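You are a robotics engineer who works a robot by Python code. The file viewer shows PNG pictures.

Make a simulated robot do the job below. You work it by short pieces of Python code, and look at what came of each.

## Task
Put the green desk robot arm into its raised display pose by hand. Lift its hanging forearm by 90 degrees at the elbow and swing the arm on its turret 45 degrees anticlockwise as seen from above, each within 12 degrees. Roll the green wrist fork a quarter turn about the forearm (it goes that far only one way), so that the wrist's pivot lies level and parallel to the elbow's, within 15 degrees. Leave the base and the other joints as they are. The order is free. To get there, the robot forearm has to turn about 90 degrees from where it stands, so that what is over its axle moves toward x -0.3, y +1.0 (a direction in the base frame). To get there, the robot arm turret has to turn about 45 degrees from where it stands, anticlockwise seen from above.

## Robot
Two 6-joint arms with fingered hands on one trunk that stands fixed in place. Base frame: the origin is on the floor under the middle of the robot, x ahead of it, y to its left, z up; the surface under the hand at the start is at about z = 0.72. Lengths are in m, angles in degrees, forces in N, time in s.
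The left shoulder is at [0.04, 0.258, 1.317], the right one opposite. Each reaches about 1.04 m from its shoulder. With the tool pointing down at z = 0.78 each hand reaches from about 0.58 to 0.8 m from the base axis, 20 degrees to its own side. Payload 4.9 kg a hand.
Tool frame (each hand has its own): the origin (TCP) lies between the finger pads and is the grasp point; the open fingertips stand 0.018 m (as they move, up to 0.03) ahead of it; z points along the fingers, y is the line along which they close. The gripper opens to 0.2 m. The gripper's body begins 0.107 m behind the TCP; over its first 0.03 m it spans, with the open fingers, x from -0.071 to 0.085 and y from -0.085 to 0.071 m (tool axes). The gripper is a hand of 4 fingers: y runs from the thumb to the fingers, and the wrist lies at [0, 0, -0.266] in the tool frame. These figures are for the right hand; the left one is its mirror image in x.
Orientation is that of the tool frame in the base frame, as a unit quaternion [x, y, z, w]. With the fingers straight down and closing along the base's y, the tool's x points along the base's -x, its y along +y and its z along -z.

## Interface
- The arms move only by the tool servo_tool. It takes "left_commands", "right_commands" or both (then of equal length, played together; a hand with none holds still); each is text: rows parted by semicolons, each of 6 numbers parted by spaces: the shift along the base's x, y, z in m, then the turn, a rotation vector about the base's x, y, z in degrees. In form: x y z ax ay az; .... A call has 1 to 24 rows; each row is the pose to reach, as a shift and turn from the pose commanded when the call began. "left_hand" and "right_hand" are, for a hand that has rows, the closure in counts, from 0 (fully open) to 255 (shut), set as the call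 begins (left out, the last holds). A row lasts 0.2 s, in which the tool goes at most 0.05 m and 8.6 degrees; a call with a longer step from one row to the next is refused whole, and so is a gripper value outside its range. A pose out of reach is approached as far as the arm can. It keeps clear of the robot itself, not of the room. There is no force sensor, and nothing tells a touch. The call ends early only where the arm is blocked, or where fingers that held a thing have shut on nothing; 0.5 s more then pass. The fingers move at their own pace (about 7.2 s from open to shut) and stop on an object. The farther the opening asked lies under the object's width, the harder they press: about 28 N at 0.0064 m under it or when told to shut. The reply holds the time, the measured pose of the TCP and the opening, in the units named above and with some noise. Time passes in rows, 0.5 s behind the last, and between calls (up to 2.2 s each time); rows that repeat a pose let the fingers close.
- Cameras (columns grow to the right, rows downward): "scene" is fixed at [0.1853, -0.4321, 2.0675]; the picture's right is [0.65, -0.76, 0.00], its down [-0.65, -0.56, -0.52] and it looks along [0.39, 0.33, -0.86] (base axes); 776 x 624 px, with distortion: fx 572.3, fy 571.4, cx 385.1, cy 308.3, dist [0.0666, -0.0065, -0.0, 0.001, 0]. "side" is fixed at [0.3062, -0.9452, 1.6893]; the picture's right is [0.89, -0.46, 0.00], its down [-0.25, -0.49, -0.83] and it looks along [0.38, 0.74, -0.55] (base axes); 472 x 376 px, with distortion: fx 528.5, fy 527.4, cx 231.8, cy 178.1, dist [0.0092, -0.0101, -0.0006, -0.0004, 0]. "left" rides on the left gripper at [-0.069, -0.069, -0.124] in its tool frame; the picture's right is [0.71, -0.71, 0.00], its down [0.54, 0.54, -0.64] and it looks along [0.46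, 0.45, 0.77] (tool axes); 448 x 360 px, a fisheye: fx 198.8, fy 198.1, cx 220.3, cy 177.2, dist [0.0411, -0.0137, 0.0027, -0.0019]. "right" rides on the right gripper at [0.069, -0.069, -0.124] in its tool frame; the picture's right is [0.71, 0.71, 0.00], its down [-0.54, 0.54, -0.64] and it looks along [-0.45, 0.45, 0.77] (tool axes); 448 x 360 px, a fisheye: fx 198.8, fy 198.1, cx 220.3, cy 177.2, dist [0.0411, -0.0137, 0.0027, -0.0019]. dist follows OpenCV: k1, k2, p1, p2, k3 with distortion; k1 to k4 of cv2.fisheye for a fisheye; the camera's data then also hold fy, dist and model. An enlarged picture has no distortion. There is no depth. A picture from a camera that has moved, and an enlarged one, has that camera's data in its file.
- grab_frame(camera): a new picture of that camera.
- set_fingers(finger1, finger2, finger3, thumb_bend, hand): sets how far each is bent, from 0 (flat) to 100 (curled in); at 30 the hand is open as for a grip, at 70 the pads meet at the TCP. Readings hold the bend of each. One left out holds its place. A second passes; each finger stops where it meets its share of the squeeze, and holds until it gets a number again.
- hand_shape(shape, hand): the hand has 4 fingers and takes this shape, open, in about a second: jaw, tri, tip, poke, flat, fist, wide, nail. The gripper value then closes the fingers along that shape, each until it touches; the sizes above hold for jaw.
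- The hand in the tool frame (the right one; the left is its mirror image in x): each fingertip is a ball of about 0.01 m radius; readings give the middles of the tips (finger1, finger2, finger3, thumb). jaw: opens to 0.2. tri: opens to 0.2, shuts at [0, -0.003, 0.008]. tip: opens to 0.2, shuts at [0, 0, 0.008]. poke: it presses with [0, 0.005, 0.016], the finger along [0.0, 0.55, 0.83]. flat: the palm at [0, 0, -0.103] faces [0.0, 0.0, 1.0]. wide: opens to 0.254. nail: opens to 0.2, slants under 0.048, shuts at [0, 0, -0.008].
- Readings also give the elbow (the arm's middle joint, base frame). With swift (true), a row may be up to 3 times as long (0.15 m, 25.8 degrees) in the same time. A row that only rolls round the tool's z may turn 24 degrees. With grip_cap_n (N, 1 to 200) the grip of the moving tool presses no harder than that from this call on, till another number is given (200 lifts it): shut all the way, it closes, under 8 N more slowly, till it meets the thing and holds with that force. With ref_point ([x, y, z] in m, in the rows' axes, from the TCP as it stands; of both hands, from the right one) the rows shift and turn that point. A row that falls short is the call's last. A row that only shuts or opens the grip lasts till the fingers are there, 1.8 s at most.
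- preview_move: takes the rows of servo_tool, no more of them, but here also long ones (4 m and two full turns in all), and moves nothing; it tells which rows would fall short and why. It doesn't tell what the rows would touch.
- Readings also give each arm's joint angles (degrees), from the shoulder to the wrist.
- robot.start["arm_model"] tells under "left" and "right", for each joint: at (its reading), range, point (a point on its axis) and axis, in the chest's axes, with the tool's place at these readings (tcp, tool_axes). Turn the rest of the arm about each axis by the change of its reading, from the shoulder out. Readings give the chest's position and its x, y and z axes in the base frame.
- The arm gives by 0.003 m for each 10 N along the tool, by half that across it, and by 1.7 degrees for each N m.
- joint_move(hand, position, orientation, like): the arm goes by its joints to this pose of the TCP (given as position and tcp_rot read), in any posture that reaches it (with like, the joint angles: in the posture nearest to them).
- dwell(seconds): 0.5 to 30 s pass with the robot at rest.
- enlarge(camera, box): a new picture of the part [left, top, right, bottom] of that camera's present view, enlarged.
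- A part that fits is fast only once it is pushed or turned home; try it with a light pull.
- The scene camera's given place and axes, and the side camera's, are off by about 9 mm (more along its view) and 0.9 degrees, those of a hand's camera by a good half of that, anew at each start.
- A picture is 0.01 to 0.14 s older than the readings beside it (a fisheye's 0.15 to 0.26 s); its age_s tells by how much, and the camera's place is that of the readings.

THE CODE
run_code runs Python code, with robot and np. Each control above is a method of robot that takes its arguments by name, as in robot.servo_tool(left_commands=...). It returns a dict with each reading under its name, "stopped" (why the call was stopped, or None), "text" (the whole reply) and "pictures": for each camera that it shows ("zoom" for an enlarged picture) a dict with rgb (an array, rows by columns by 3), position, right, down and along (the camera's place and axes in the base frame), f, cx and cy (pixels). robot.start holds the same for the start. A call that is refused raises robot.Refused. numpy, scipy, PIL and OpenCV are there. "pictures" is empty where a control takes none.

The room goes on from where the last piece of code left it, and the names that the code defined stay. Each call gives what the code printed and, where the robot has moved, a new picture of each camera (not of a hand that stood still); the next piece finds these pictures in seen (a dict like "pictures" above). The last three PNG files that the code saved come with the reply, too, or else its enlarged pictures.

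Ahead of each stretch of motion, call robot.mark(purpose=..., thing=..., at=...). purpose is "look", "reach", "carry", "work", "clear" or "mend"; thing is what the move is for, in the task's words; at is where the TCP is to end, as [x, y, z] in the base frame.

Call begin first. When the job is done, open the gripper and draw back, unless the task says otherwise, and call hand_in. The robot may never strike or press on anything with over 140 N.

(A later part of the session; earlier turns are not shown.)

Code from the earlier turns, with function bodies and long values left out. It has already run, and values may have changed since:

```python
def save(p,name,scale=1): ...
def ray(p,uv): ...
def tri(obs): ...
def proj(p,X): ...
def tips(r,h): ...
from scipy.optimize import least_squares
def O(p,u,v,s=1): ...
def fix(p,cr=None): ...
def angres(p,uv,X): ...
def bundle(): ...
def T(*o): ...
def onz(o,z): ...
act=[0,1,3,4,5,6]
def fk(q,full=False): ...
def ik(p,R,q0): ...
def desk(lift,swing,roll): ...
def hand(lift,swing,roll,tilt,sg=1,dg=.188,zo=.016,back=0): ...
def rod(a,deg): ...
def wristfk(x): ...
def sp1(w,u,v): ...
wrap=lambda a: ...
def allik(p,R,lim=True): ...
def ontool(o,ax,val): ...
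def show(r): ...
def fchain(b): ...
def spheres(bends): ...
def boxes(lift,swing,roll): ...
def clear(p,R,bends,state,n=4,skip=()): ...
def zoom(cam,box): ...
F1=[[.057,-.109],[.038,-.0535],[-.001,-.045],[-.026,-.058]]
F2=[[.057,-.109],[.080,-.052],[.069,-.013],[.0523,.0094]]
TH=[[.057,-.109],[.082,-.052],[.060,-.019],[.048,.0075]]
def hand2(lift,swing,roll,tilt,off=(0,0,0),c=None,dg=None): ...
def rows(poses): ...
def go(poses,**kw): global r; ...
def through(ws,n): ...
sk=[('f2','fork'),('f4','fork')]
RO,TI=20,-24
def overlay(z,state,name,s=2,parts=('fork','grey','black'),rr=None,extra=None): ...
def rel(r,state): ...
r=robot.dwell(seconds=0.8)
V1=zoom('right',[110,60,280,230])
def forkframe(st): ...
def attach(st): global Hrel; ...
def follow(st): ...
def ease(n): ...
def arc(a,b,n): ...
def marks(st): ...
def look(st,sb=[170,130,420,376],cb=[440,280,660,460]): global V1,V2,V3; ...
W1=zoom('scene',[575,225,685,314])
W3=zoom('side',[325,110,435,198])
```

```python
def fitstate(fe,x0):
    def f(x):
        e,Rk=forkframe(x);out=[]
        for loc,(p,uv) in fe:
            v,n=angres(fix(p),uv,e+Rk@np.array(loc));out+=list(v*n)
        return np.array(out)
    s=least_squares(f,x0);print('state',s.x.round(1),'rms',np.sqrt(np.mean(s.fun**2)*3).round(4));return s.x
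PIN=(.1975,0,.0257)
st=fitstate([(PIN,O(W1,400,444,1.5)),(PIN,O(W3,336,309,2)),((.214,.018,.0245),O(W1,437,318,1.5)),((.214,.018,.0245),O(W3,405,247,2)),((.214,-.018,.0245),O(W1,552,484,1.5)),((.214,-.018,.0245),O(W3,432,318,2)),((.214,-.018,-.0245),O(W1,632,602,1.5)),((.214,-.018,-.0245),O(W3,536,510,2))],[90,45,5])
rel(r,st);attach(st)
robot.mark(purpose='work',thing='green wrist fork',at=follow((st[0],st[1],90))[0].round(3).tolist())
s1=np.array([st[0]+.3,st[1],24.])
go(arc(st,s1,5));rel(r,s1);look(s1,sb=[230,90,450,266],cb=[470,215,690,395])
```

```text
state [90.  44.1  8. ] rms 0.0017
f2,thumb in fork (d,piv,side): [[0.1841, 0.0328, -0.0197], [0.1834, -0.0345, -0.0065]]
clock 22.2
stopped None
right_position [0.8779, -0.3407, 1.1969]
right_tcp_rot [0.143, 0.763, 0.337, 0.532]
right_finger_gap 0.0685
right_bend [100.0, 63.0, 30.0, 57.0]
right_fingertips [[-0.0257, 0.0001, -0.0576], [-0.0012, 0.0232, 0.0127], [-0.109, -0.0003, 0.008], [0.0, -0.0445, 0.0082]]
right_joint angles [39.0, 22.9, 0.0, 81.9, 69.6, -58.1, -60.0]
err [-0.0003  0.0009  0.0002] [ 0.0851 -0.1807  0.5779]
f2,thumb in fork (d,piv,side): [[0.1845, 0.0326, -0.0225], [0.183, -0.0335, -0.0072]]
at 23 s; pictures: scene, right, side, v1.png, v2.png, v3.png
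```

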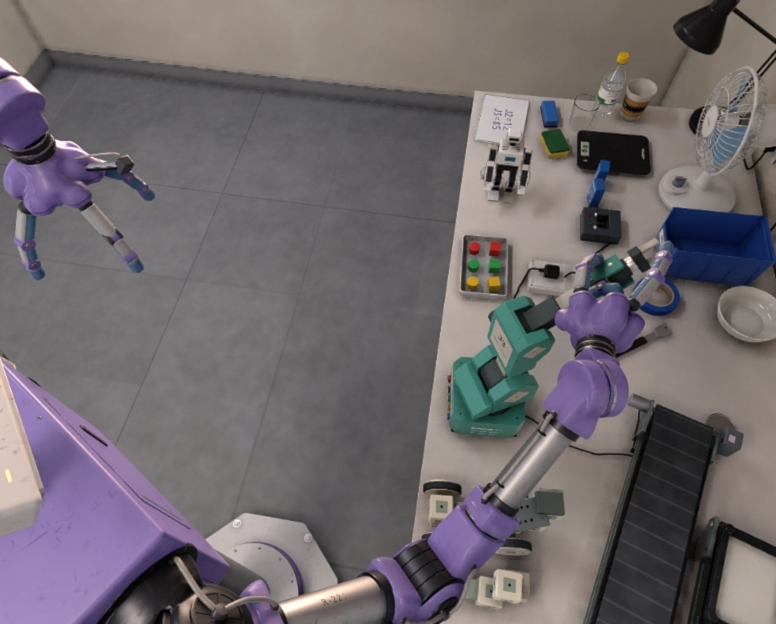

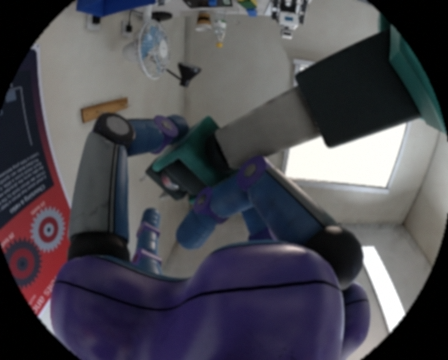

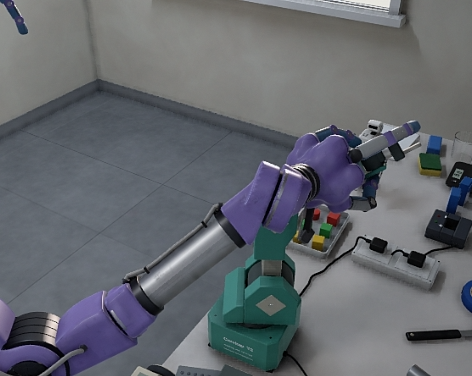

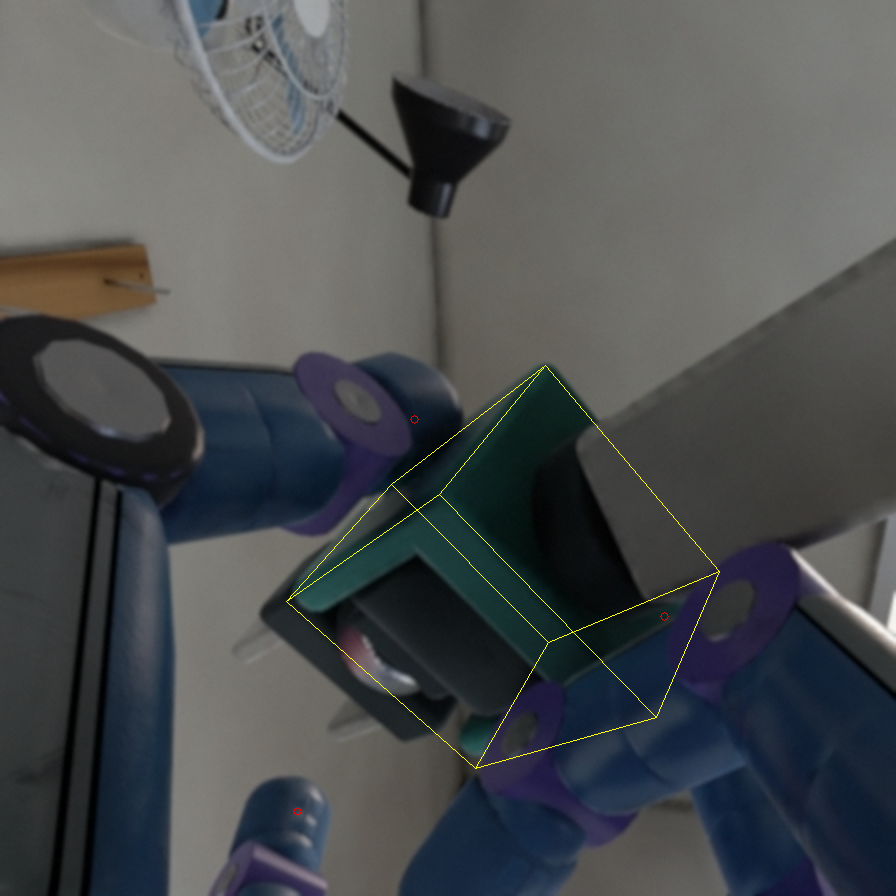

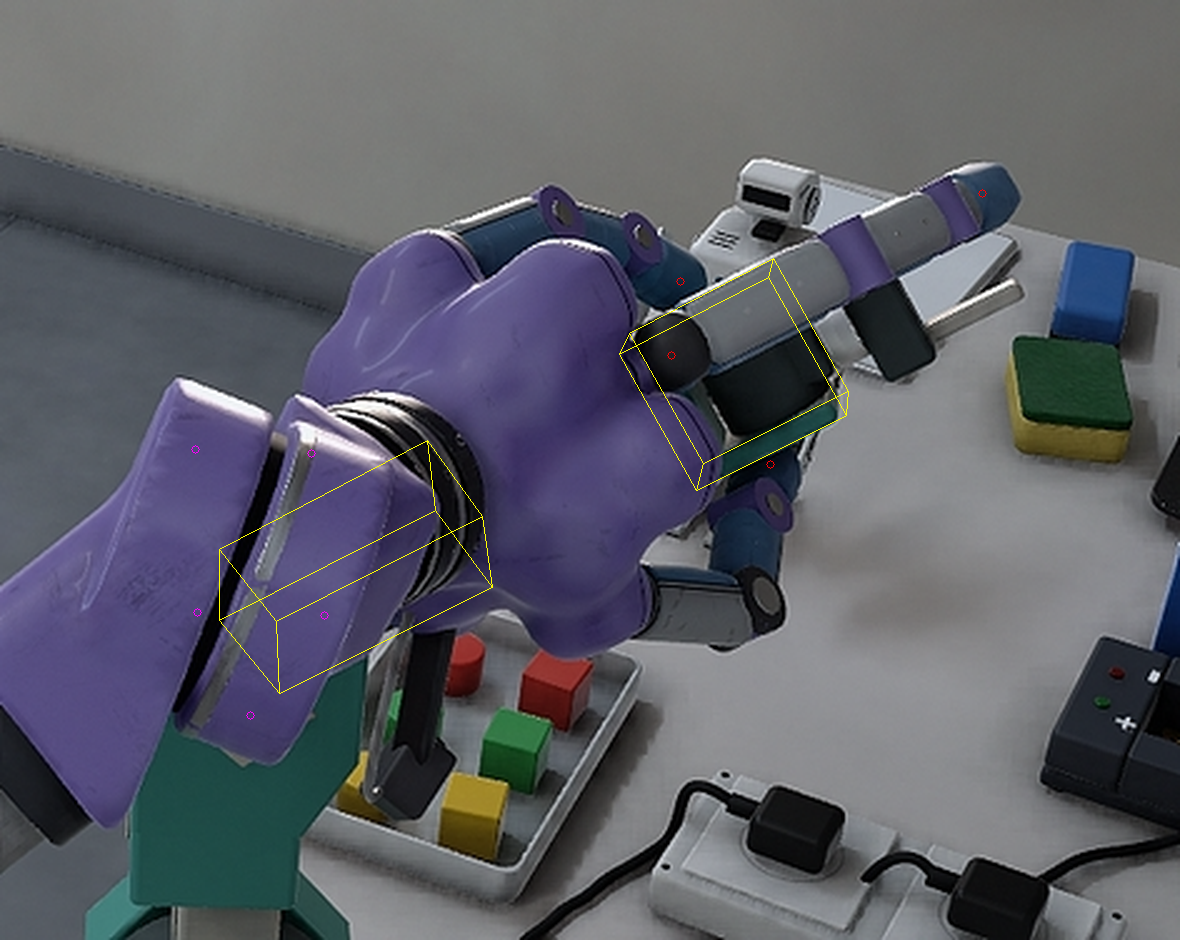

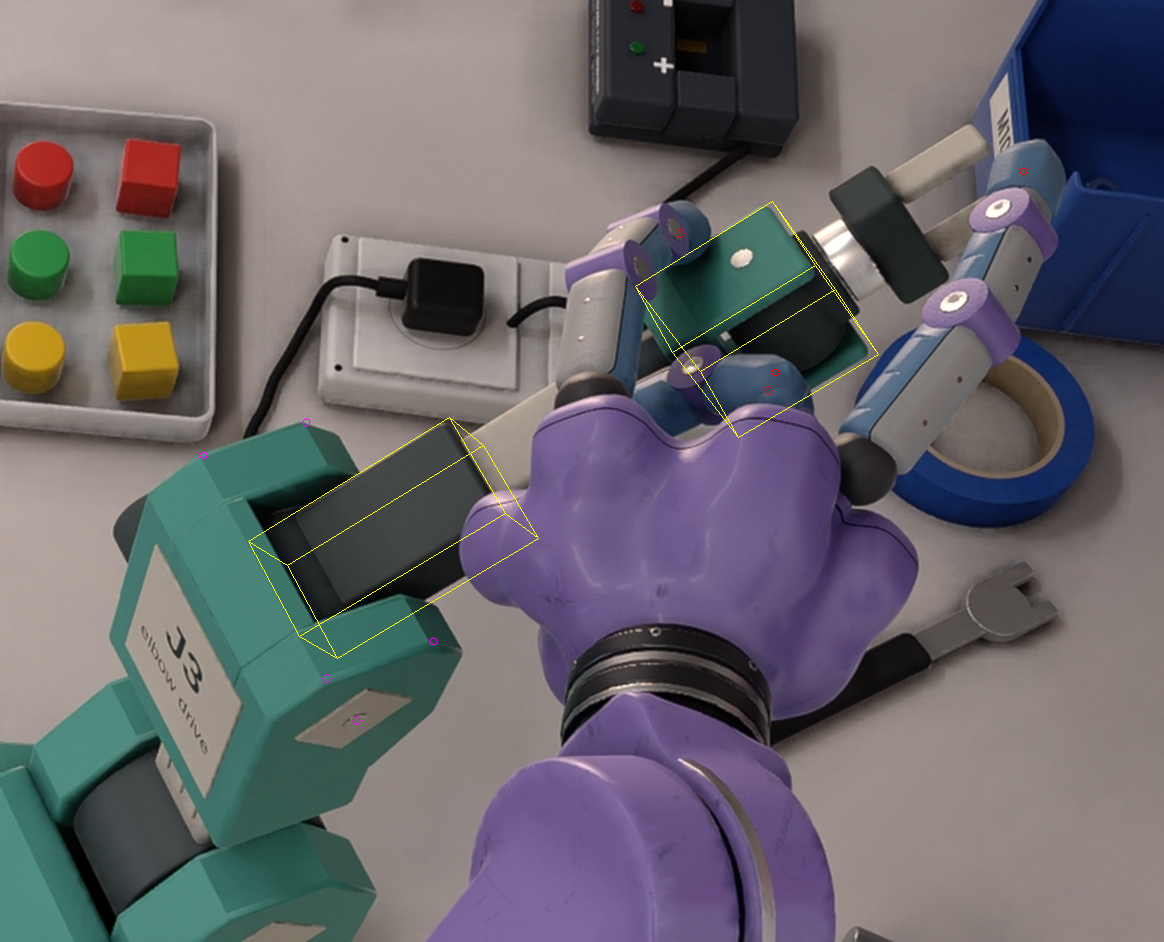

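```python
s2=np.array([s1[0],s1[1],43.])
go(arc(s1,s2,5));rel(r,s2);look(s2,sb=[230,90,450,266],cb=[470,215,690,395])
```

```text
clock 24.2
stopped None
right_position [0.8809, -0.3429, 1.1939]
right_tcp_rot [0.179, 0.814, 0.181, 0.522]
right_finger_gap 0.0679
right_bend [100.0, 62.0, 30.0, 57.0]
right_fingertips [[-0.026, 0.0004, -0.0576], [0.0003, 0.0253, 0.0129], [-0.109, -0.0003, 0.008], [0.0009, -0.0422, 0.0081]]
right_joint angles [42.5, 15.1, 0.0, 86.0, 43.1, -73.1, -45.2]
err [-0.0001 -0.0017  0.0004] [ 0.1044 -0.0911  0.0803]
f2,thumb in fork (d,piv,side): [[0.1846, 0.0326, -0.0224], [0.1832, -0.0331, -0.0063]]
at 24 s; pictures: scene, right, side, v1.png, v2.png, v3.png
```

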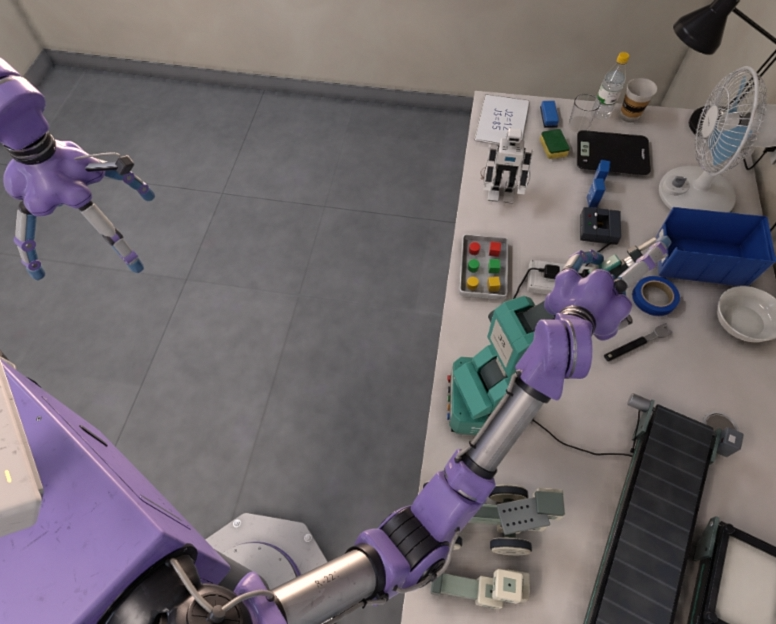

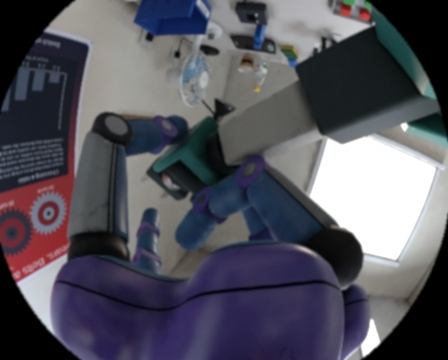

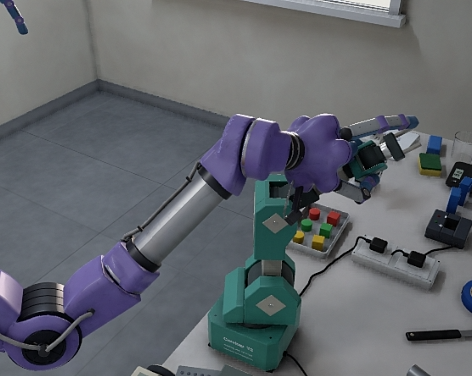

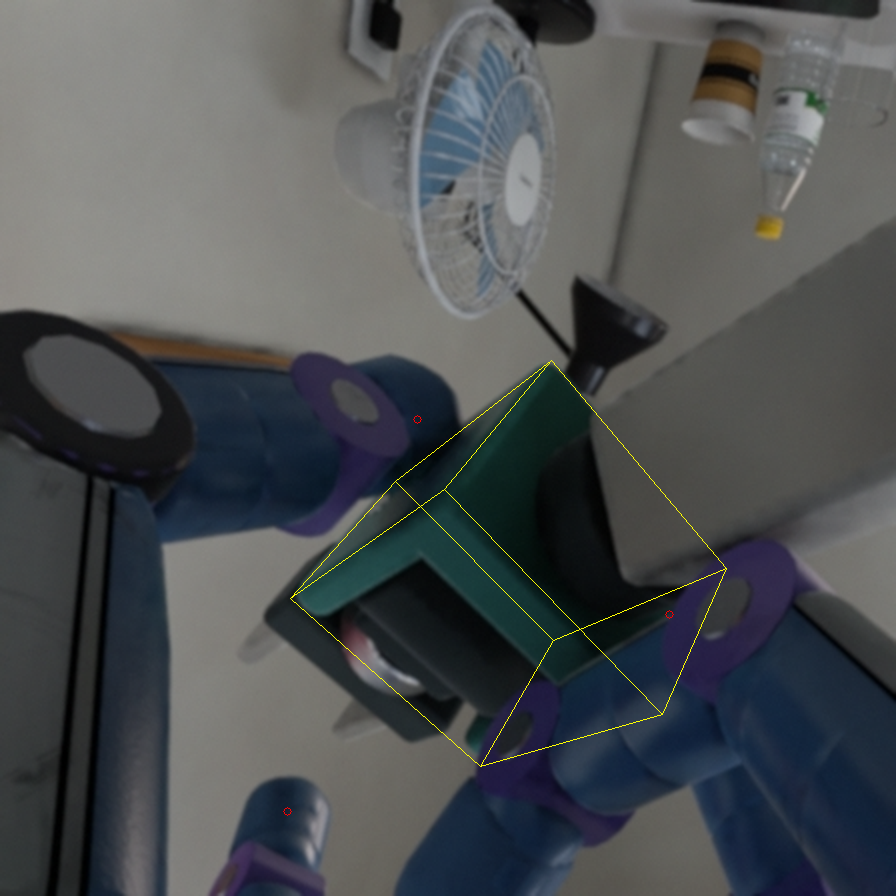

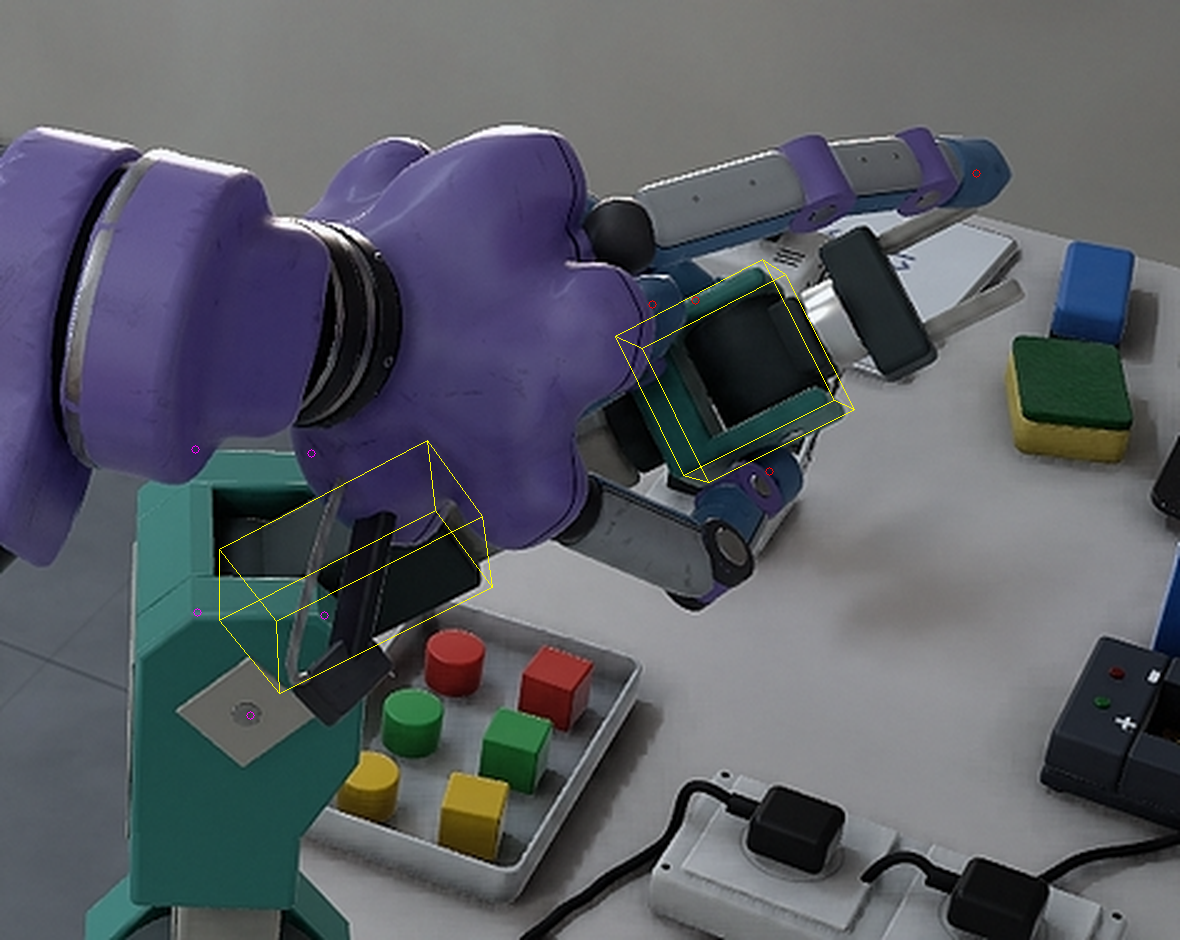

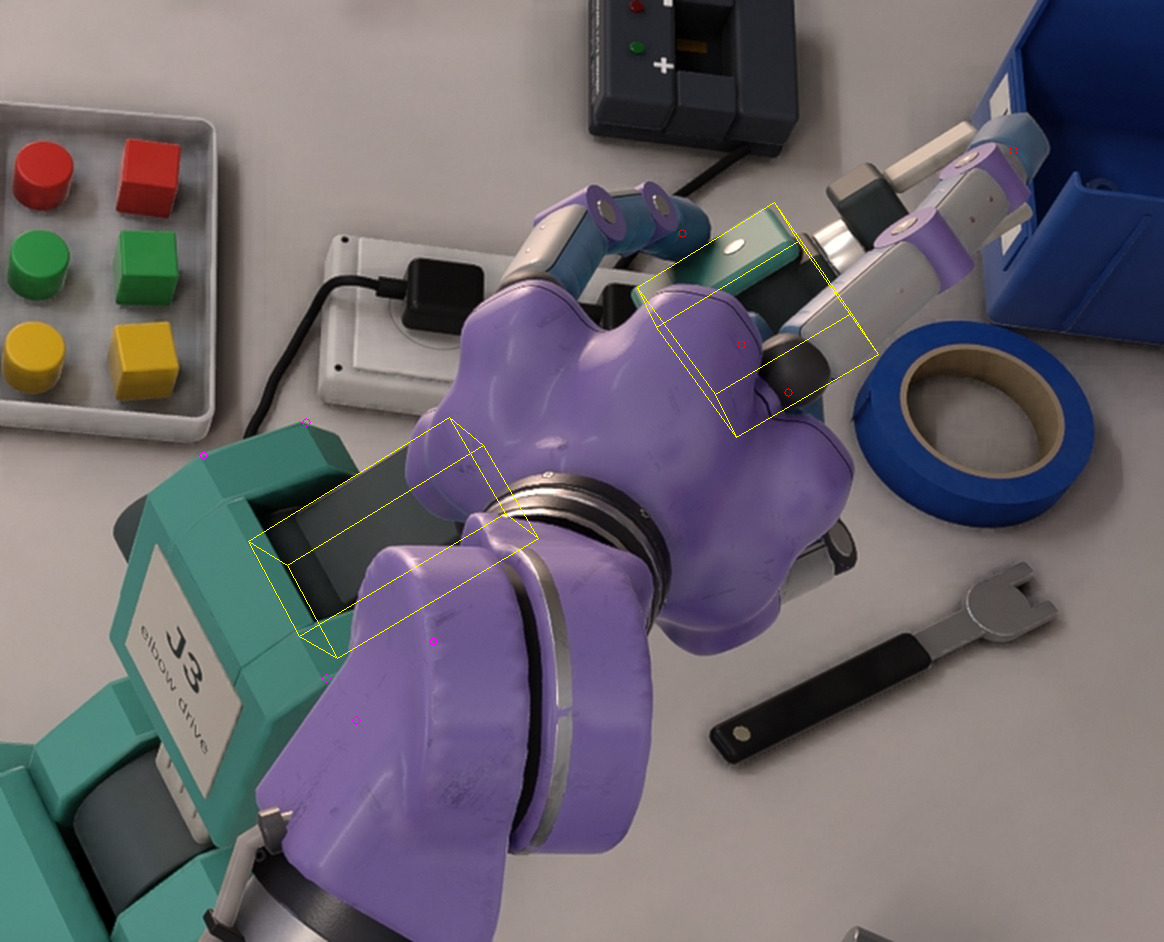

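```python
s3=np.array([s1[0],s1[1],67.])
go(arc(s2,s3,6));rel(r,s3);look(s3,sb=[230,90,450,266],cb=[470,215,690,395])
```

```text
clock 25.9
stopped None
right_position [0.8847, -0.3446, 1.1888]
right_tcp_rot [0.211, 0.847, -0.018, 0.487]
right_finger_gap 0.0686
right_bend [100.0, 62.0, 30.0, 57.0]
right_fingertips [[-0.026, 0.0004, -0.0576], [-0.0016, 0.0255, 0.0134], [-0.109, -0.0003, 0.008], [0.0003, -0.0447, 0.0095]]
right_joint angles [48.8, 2.8, 0.0, 81.6, 14.3, -87.4, -40.4]
err [ 0.0009 -0.0019 -0.0004] [ 0.2093 -0.0311  0.3577]
f2,thumb in fork (d,piv,side): [[0.1869, 0.0324, -0.0238], [0.1848, -0.0363, -0.0088]]
at 26 s; pictures: scene, right, side, v1.png, v2.png, v3.png
```

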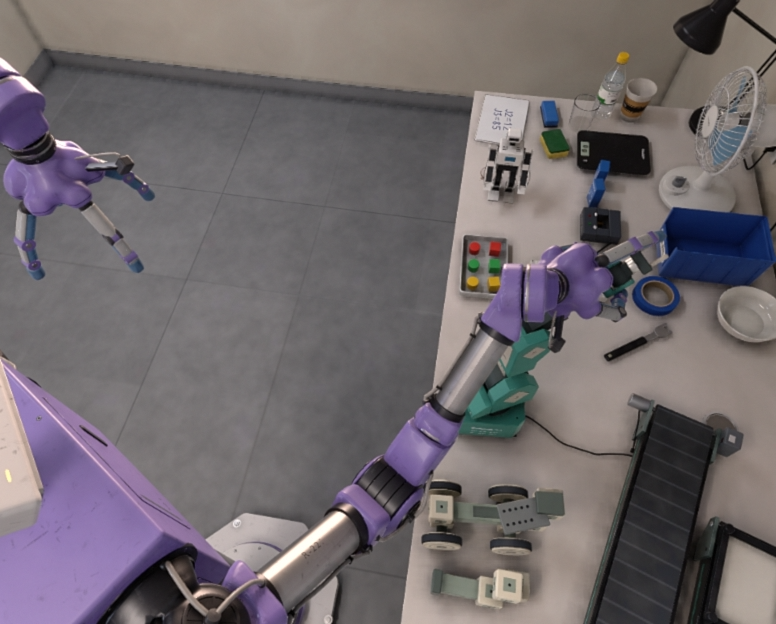

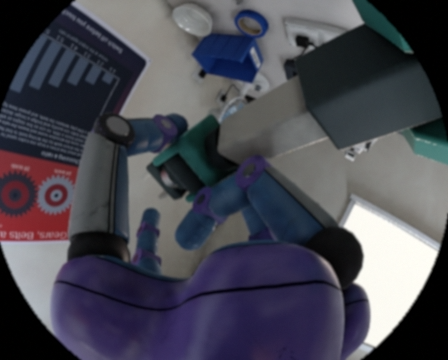

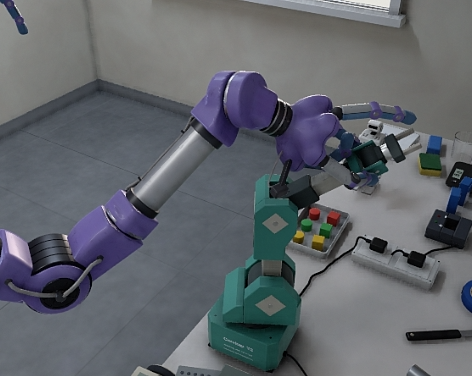

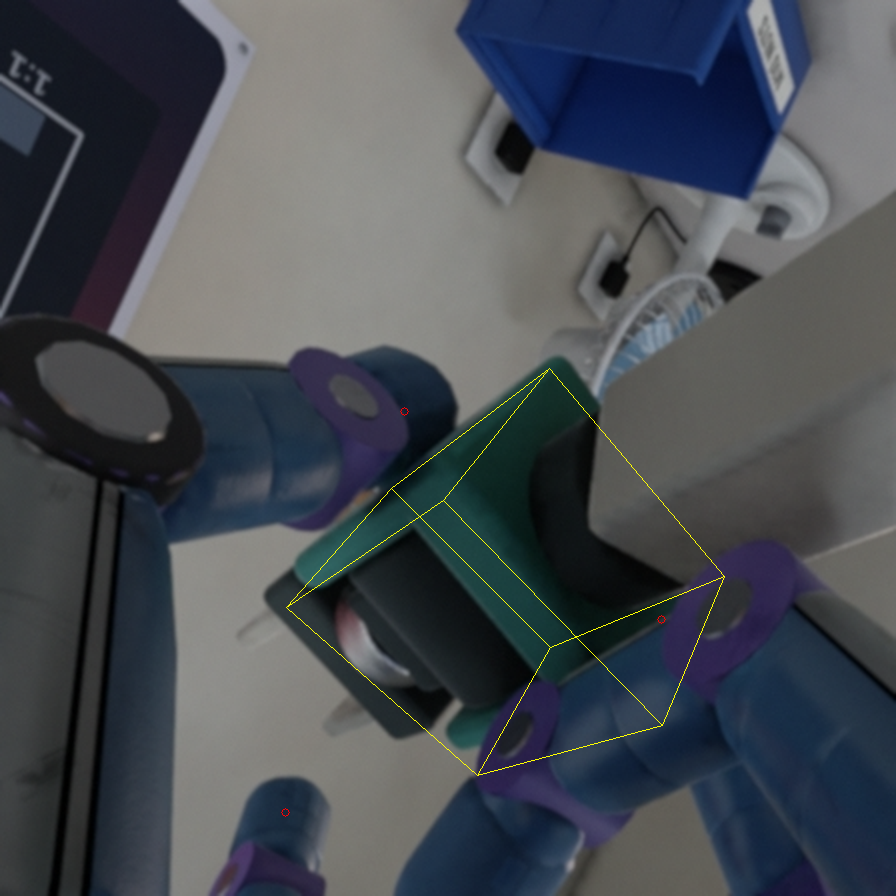

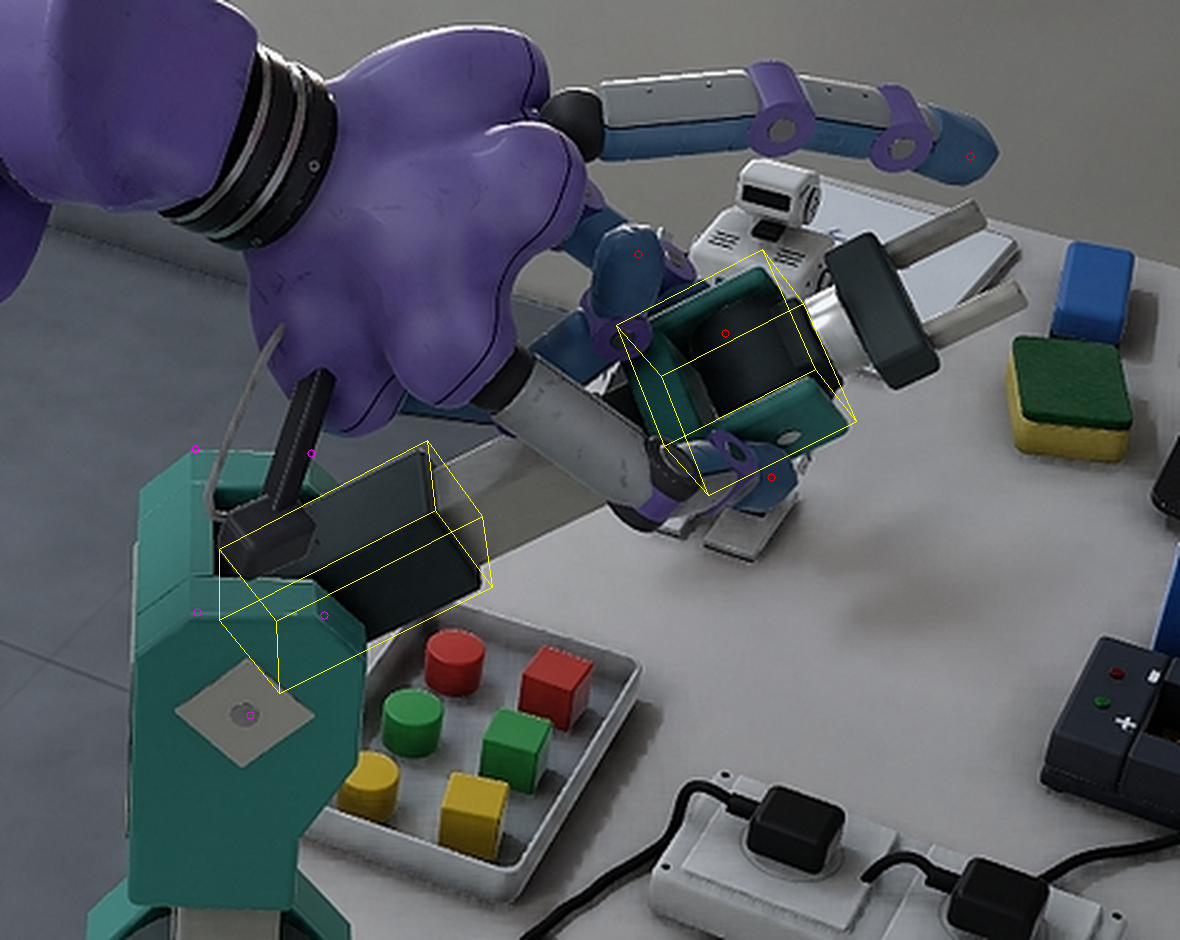

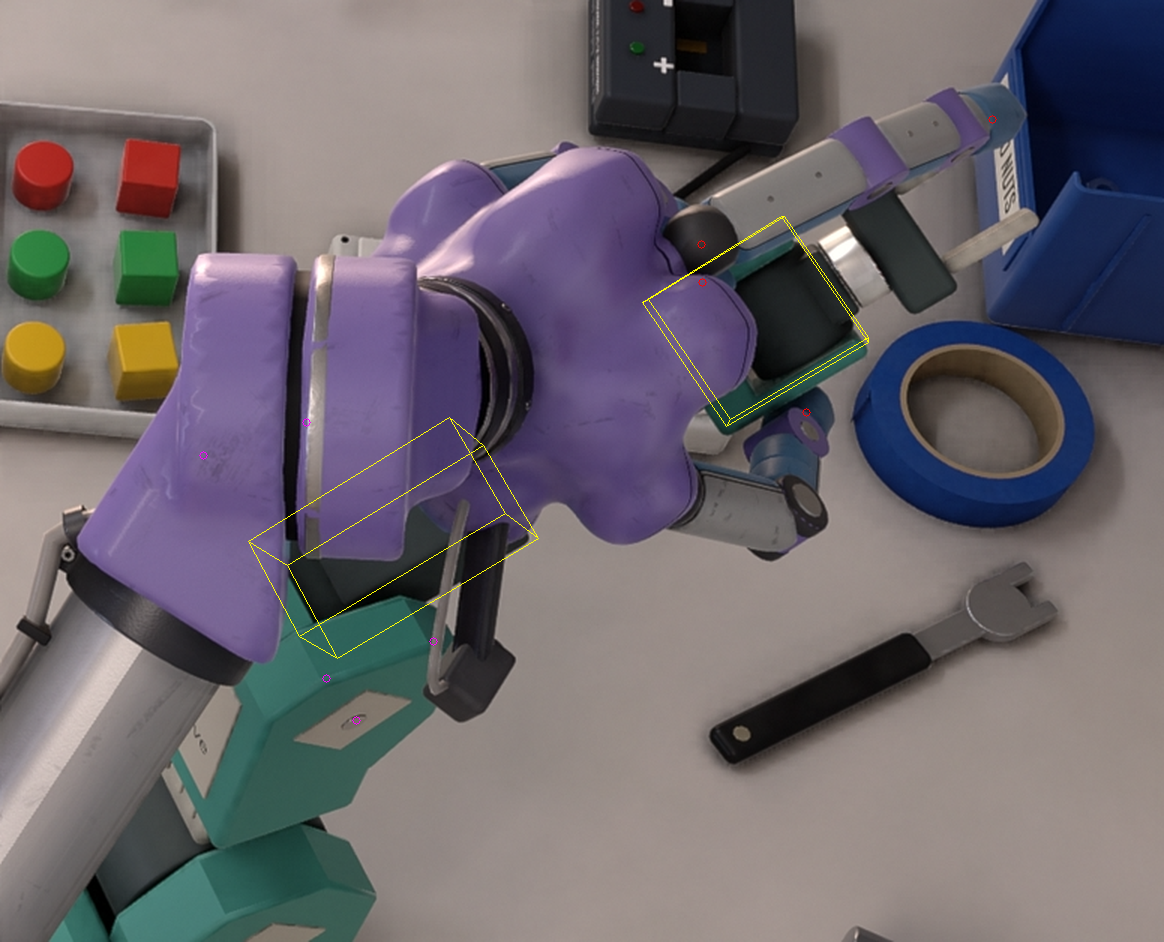

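```python
W3=zoom('side',[335,120,425,192]);save(W3,'w3.png',2.5)
W1=zoom('scene',[575,225,685,314]);save(W1,'w1.png',1.5)
overlay(V1,(89.7,43.7,56),'w2.png',2,parts=('fork',))
```

```text
at 26 s; pictures: w3.png, w1.png, w2.png
```

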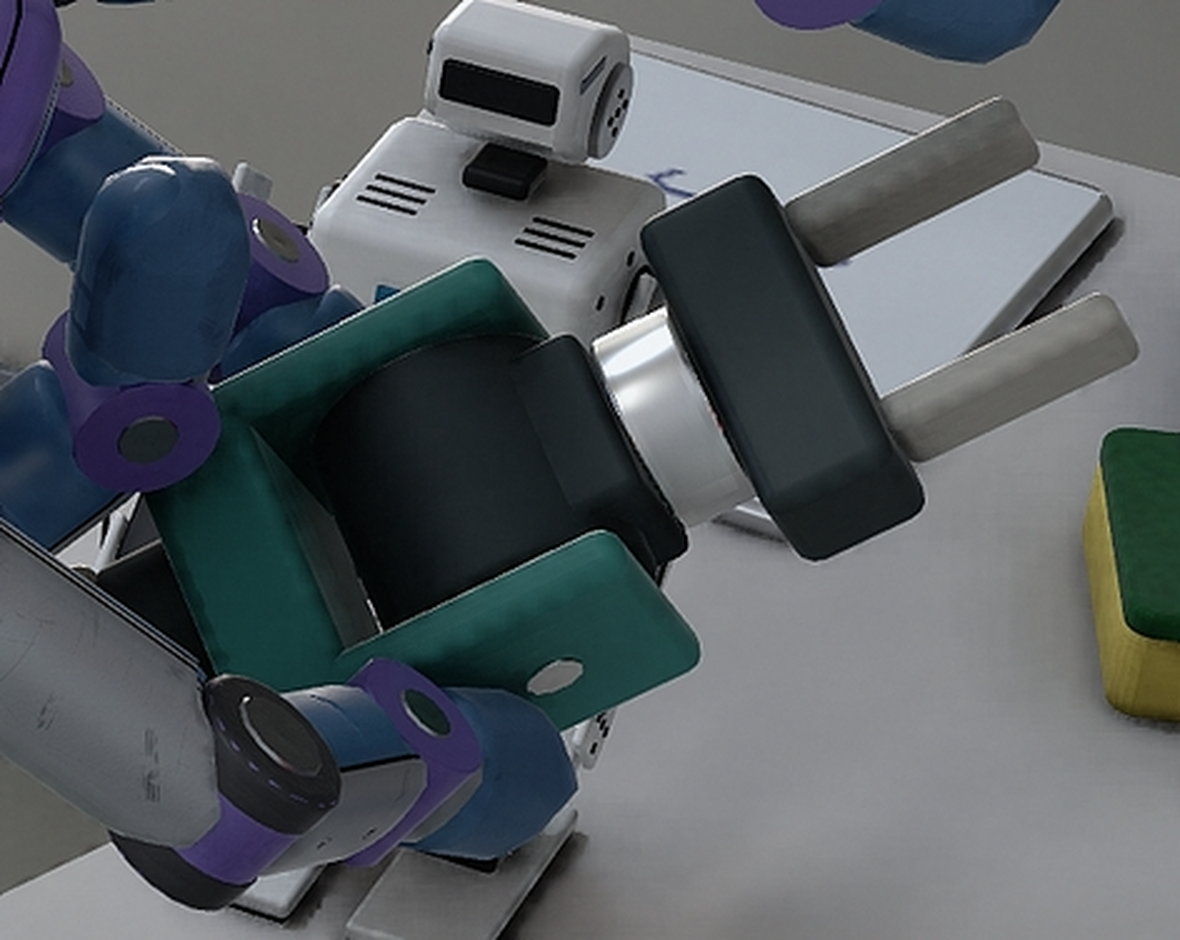

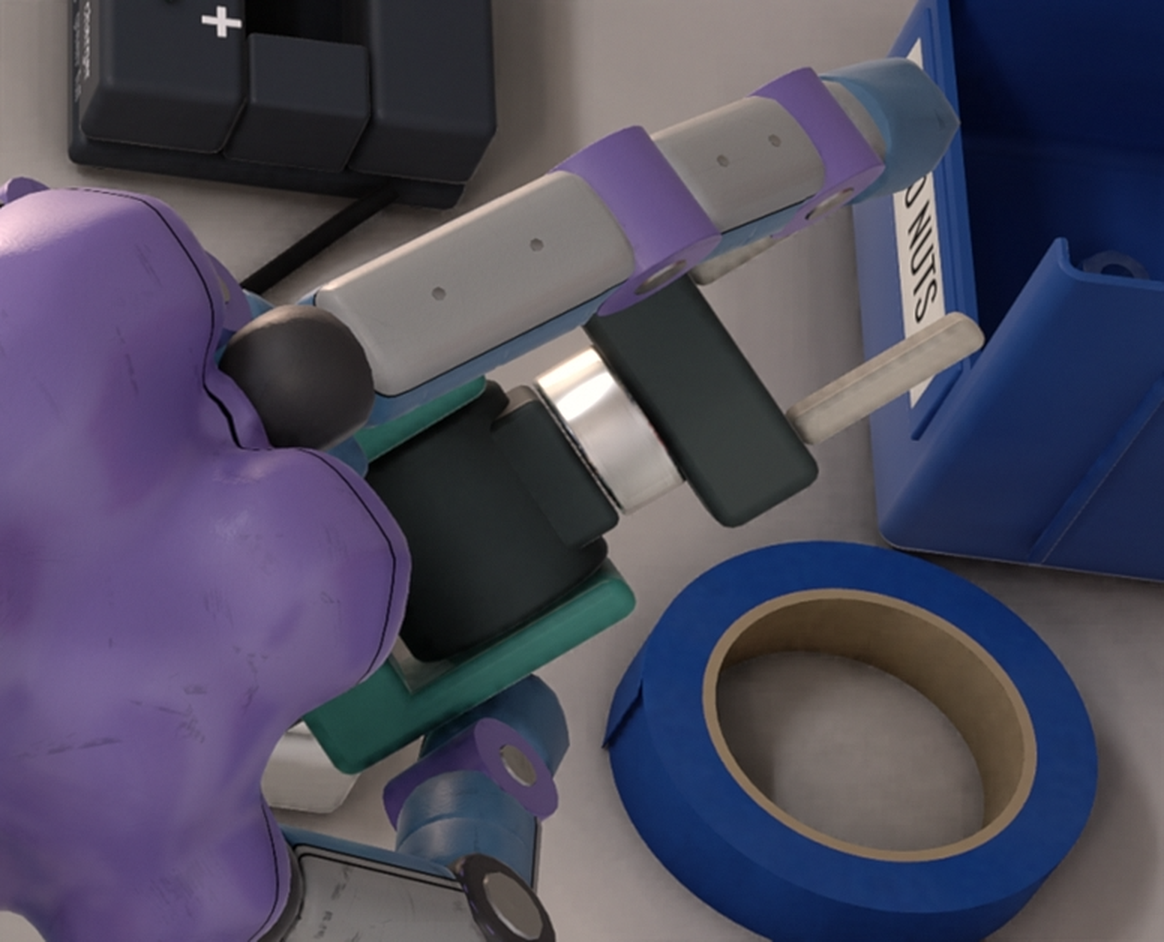

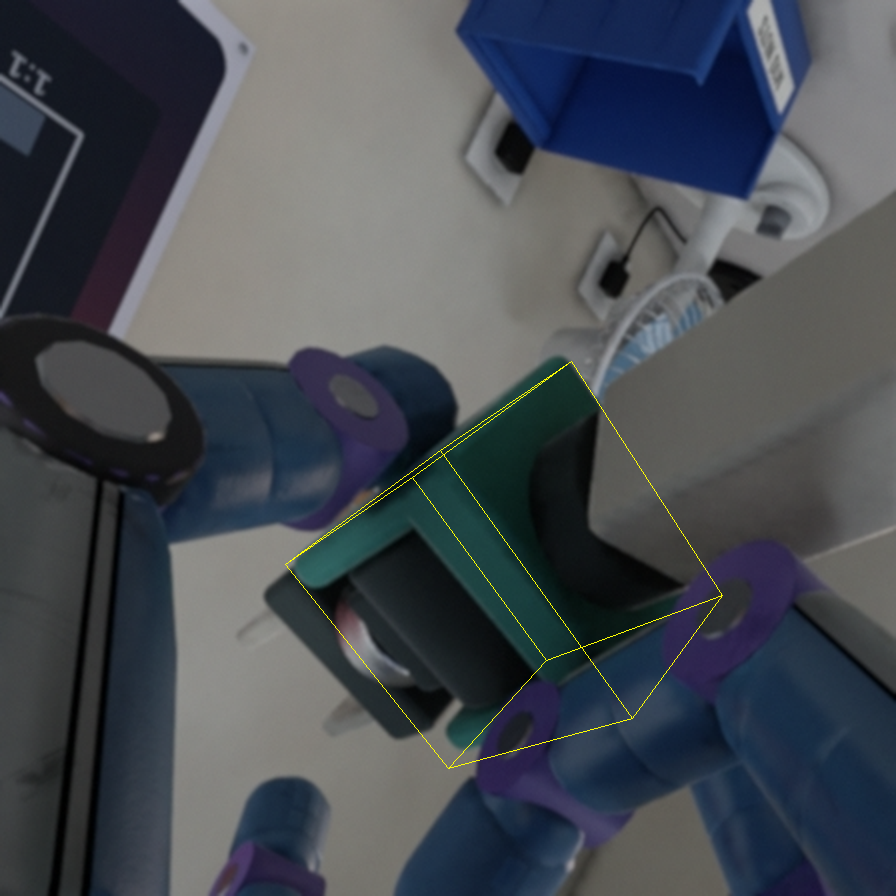

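```python
PIN2=(.1975,0,-.0257)
st3=fitstate([(PIN2,O(W3,555,677,2.5)),((.214,-.018,-.0245),O(W3,612,555,2.5)),((.214,.018,-.0245),O(W3,701,660,2.5)),((.214,-.018,.0245),O(W3,483,257,2.5)),
 ((.214,-.018,-.0245),O(W1,636,606,1.5)),((.163,-.018,-.0245),O(W1,347,775,1.5)),((.283,0,-.016),O(W1,973,327,1.5)),((.283,0,-.016),O(W3,1123,323,2.5)),((.283,0,.016),O(W3,1023,128,2.5))],[90,44,58])
rel(r,st3)
e,Rk=forkframe((st3[0],st3[1],0))
for nm,p in (('side',W3),('scene',W1)):
    v=Rk.T@(fix(p)['position']-e);print(nm,'looks from roll',np.degrees(np.arctan2(v[2],-v[1])))
attach((st3[0],st3[1],67.));q=np.array(r['right_joint angles'])
F2c=[[.057,-.109],[.062,-.049],[.045,-.010],[.0255,.0134]];THc=[[.057,-.109],[.079,-.051],[.057,-.018],[.0445,.009]];HC=[F1,F2c,30,THc]
for ro in range(67,-95,-13):
    s_=(st3[0],st3[1],ro);p,R=follow(s_);q,e_=ik(p,R,q);print(ro,q[act].round(),round(e_,4),(p-.266*R[:,2]).round(3),clear(p,R,HC,s_,6,sk+[('f3','tool'),('f1','fork'),('f1','grey')])[:4])
```

```text
state [89.8 43.3 62.2] rms 0.0027
f2,thumb in fork (d,piv,side): [[0.1865, 0.0336, -0.026], [0.1853, -0.0338, -0.0058]]
side looks from roll 32.62718190720526
scene looks from roll 67.58235949240148
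67 [ 49.   2.  81.  13. -87. -40.] 0.0 [ 0.667 -0.278  1.329] [('f4-grey', 0.015), ('f4-tool', 0.021), ('f2-tool', 0.025), ('f2-grey', 0.026)]
54 [ 45.   9.  85.  29. -81. -42.] 0.0 [ 0.647 -0.328  1.316] [('f4-grey', 0.014), ('f4-tool', 0.021), ('f2-tool', 0.025), ('f1-black', 0.026)]
41 [ 42.  16.  86.  45. -71. -46.] 0.0 [ 0.635 -0.376  1.293] [('f4-grey', 0.014), ('f4-tool', 0.021), ('f1-black', 0.024), ('f2-grey', 0.025)]
28 [ 39.  21.  84.  62. -60. -55.] 0.0 [ 0.632 -0.422  1.262] [('f4-grey', 0.014), ('f4-tool', 0.021), ('f1-black', 0.021), ('f2-grey', 0.023)]
15 [ 38.  25.  79.  84. -53. -71.] 0.0 [ 0.638 -0.462  1.225] [('f4-grey', 0.015), ('f1-black', 0.021), ('f4-tool', 0.021), ('f2-grey', 0.022)]
2 [ 39.  26.  70. 110. -53. -89.] 0.0 [ 0.653 -0.494  1.183] [('f4-grey', 0.017), ('f4-tool', 0.021), ('f1-black', 0.022), ('f2-grey', 0.023)]
-11 [  42.   25.   57.  134.  -62. -103.] 0.0 [ 0.675 -0.517  1.138] [('f4-grey', 0.017), ('f4-tool', 0.021), ('f1-black', 0.024), ('f2-grey', 0.024)]
-24 [  51.   22.   37.  153.  -80. -109.] 0.0 [ 0.704 -0.529  1.093] [('f4-grey', 0.015), ('f4-tool', 0.021), ('f2-tool', 0.025), ('f1-black', 0.025)]
-37 [  61.   21.   17.  164.  -96. -108.] 0.0224 [ 0.738 -0.531  1.05 ] [('f4-grey', 0.014), ('f4-tool', 0.021), ('f1-black', 0.025), ('f2-tool', 0.025)]
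-50 [  56.   20.   26.  164.  -93. -102.] 0.0807 [ 0.776 -0.521  1.012] [('f4-grey', 0.014), ('f4-tool', 0.021), ('f1-black', 0.022), ('f2-grey', 0.024)]
-63 [ 53.  19.  33. 164. -89. -97.] 0.14 [ 0.815 -0.5    0.979] [('f4-grey', 0.014), ('f1-black', 0.021), ('f4-tool', 0.021), ('f2-grey', 0.023)]
-76 [ 50.  18.  40. 164. -83. -92.] 0.1989 [ 0.854 -0.47   0.954] [('f4-grey', 0.015), ('f4-tool', 0.021), ('f1-black', 0.021), ('f2-grey', 0.022)]
-89 [ 47.  17.  46. 164. -77. -88.] 0.2567 [ 0.89  -0.432  0.939] [('f4-grey', 0.017), ('f4-tool', 0.021), ('f2-grey', 0.023), ('f1-black', 0.023)]
at 26 s; pictures: none, as the robot has not moved
```

```python
attach(s3);s4=np.array([90.3,44.6,-6.])
pth=arc(s3,s4,14)
C2=np.array([0,0,.010]);q=np.array(r['right_joint angles'])
for ro in (90,75,60,45,30,15,0,-8):
    p,R=hand2(90,44.5,ro,TI,c=C2,dg=.172);q,e_=ik(p,R,q);print(ro,q[act].round(),round(e_,4),clear(p,R,[F1,F2,30,TH],(90,44.5,ro-87),4))
pv=robot.preview_move(right_commands=rows(pth))['text'];print(pv)
if 'every row is in reach' in pv:
    robot.mark(purpose='work',thing='green wrist fork',at=pth[-1][0].round(3).tolist())
    go(pth);rel(r,s4);look((90,44.5,-10),sb=[300,100,450,220],cb=[470,215,690,395])
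```

```text
90 [ 49.  -4.  81.  -3. -91. -39.] 0.0 [('f3-tool', 0.013), ('f1-grey', 0.017), ('f1-fork', 0.017), ('f4-fork', 0.019)]
75 [ 45.   4.  88.  16. -87. -39.] 0.0 [('f3-tool', 0.013), ('f1-grey', 0.015), ('f1-fork', 0.017), ('f4-fork', 0.019)]
60 [ 40.  13.  91.  35. -78. -41.] 0.0 [('f1-grey', 0.012), ('f3-tool', 0.013), ('f1-fork', 0.017), ('f4-fork', 0.019)]
45 [ 37.  21.  89.  53. -64. -48.] 0.0 [('f1-grey', 0.011), ('f3-tool', 0.013), ('f1-fork', 0.017), ('f1-black', 0.017)]
30 [ 35.  26.  83.  76. -52. -64.] 0.0 [('f1-grey', 0.012), ('f3-tool', 0.013), ('f1-fork', 0.017), ('f1-black', 0.018)]
15 [ 35.  27.  73. 106. -50. -87.] 0.0 [('f3-tool', 0.013), ('f1-grey', 0.015), ('f1-fork', 0.017), ('f4-fork', 0.019)]
0 [  40.   25.   58.  135.  -60. -104.] 0.0 [('f3-tool', 0.013), ('f1-grey', 0.017), ('f1-fork', 0.017), ('f4-fork', 0.019)]
-8 [  45.   24.   47.  147.  -71. -108.] 0.0 [('f3-tool', 0.013), ('f1-grey', 0.016), ('f1-fork', 0.017), ('f4-fork', 0.019)]
every row is in reach
right fingertips at the last pose, as now bent (base frame): [[0.842, -0.398, 1.206], [0.872, -0.327, 1.224], [0.929, -0.413, 1.264], [0.902, -0.354, 1.166]]
clock 29.1
stopped None
right_position [0.8745, -0.3453, 1.2003]
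right_tcp_rot [0.086, 0.644, 0.556, 0.519]
right_finger_gap 0.0664
right_bend [100.0, 62.0, 30.0, 57.0]
right_fingertips [[-0.026, 0.0004, -0.0576], [0.0008, 0.0264, 0.0136], [-0.109, -0.0003, 0.008], [0.0, -0.0409, 0.0081]]
right_joint angles [42.0, 25.1, 0.0, 60.8, 124.6, -59.5, -97.7]
err [ 0.0003 -0.0021 -0.    ] [-0.3222  0.1142 -0.223 ]
f2,thumb in fork (d,piv,side): [[0.1846, 0.0338, -0.0229], [0.1843, -0.0313, -0.0051]]
at 29 s; pictures: scene, right, side, v1.png, v2.png, v3.png
```

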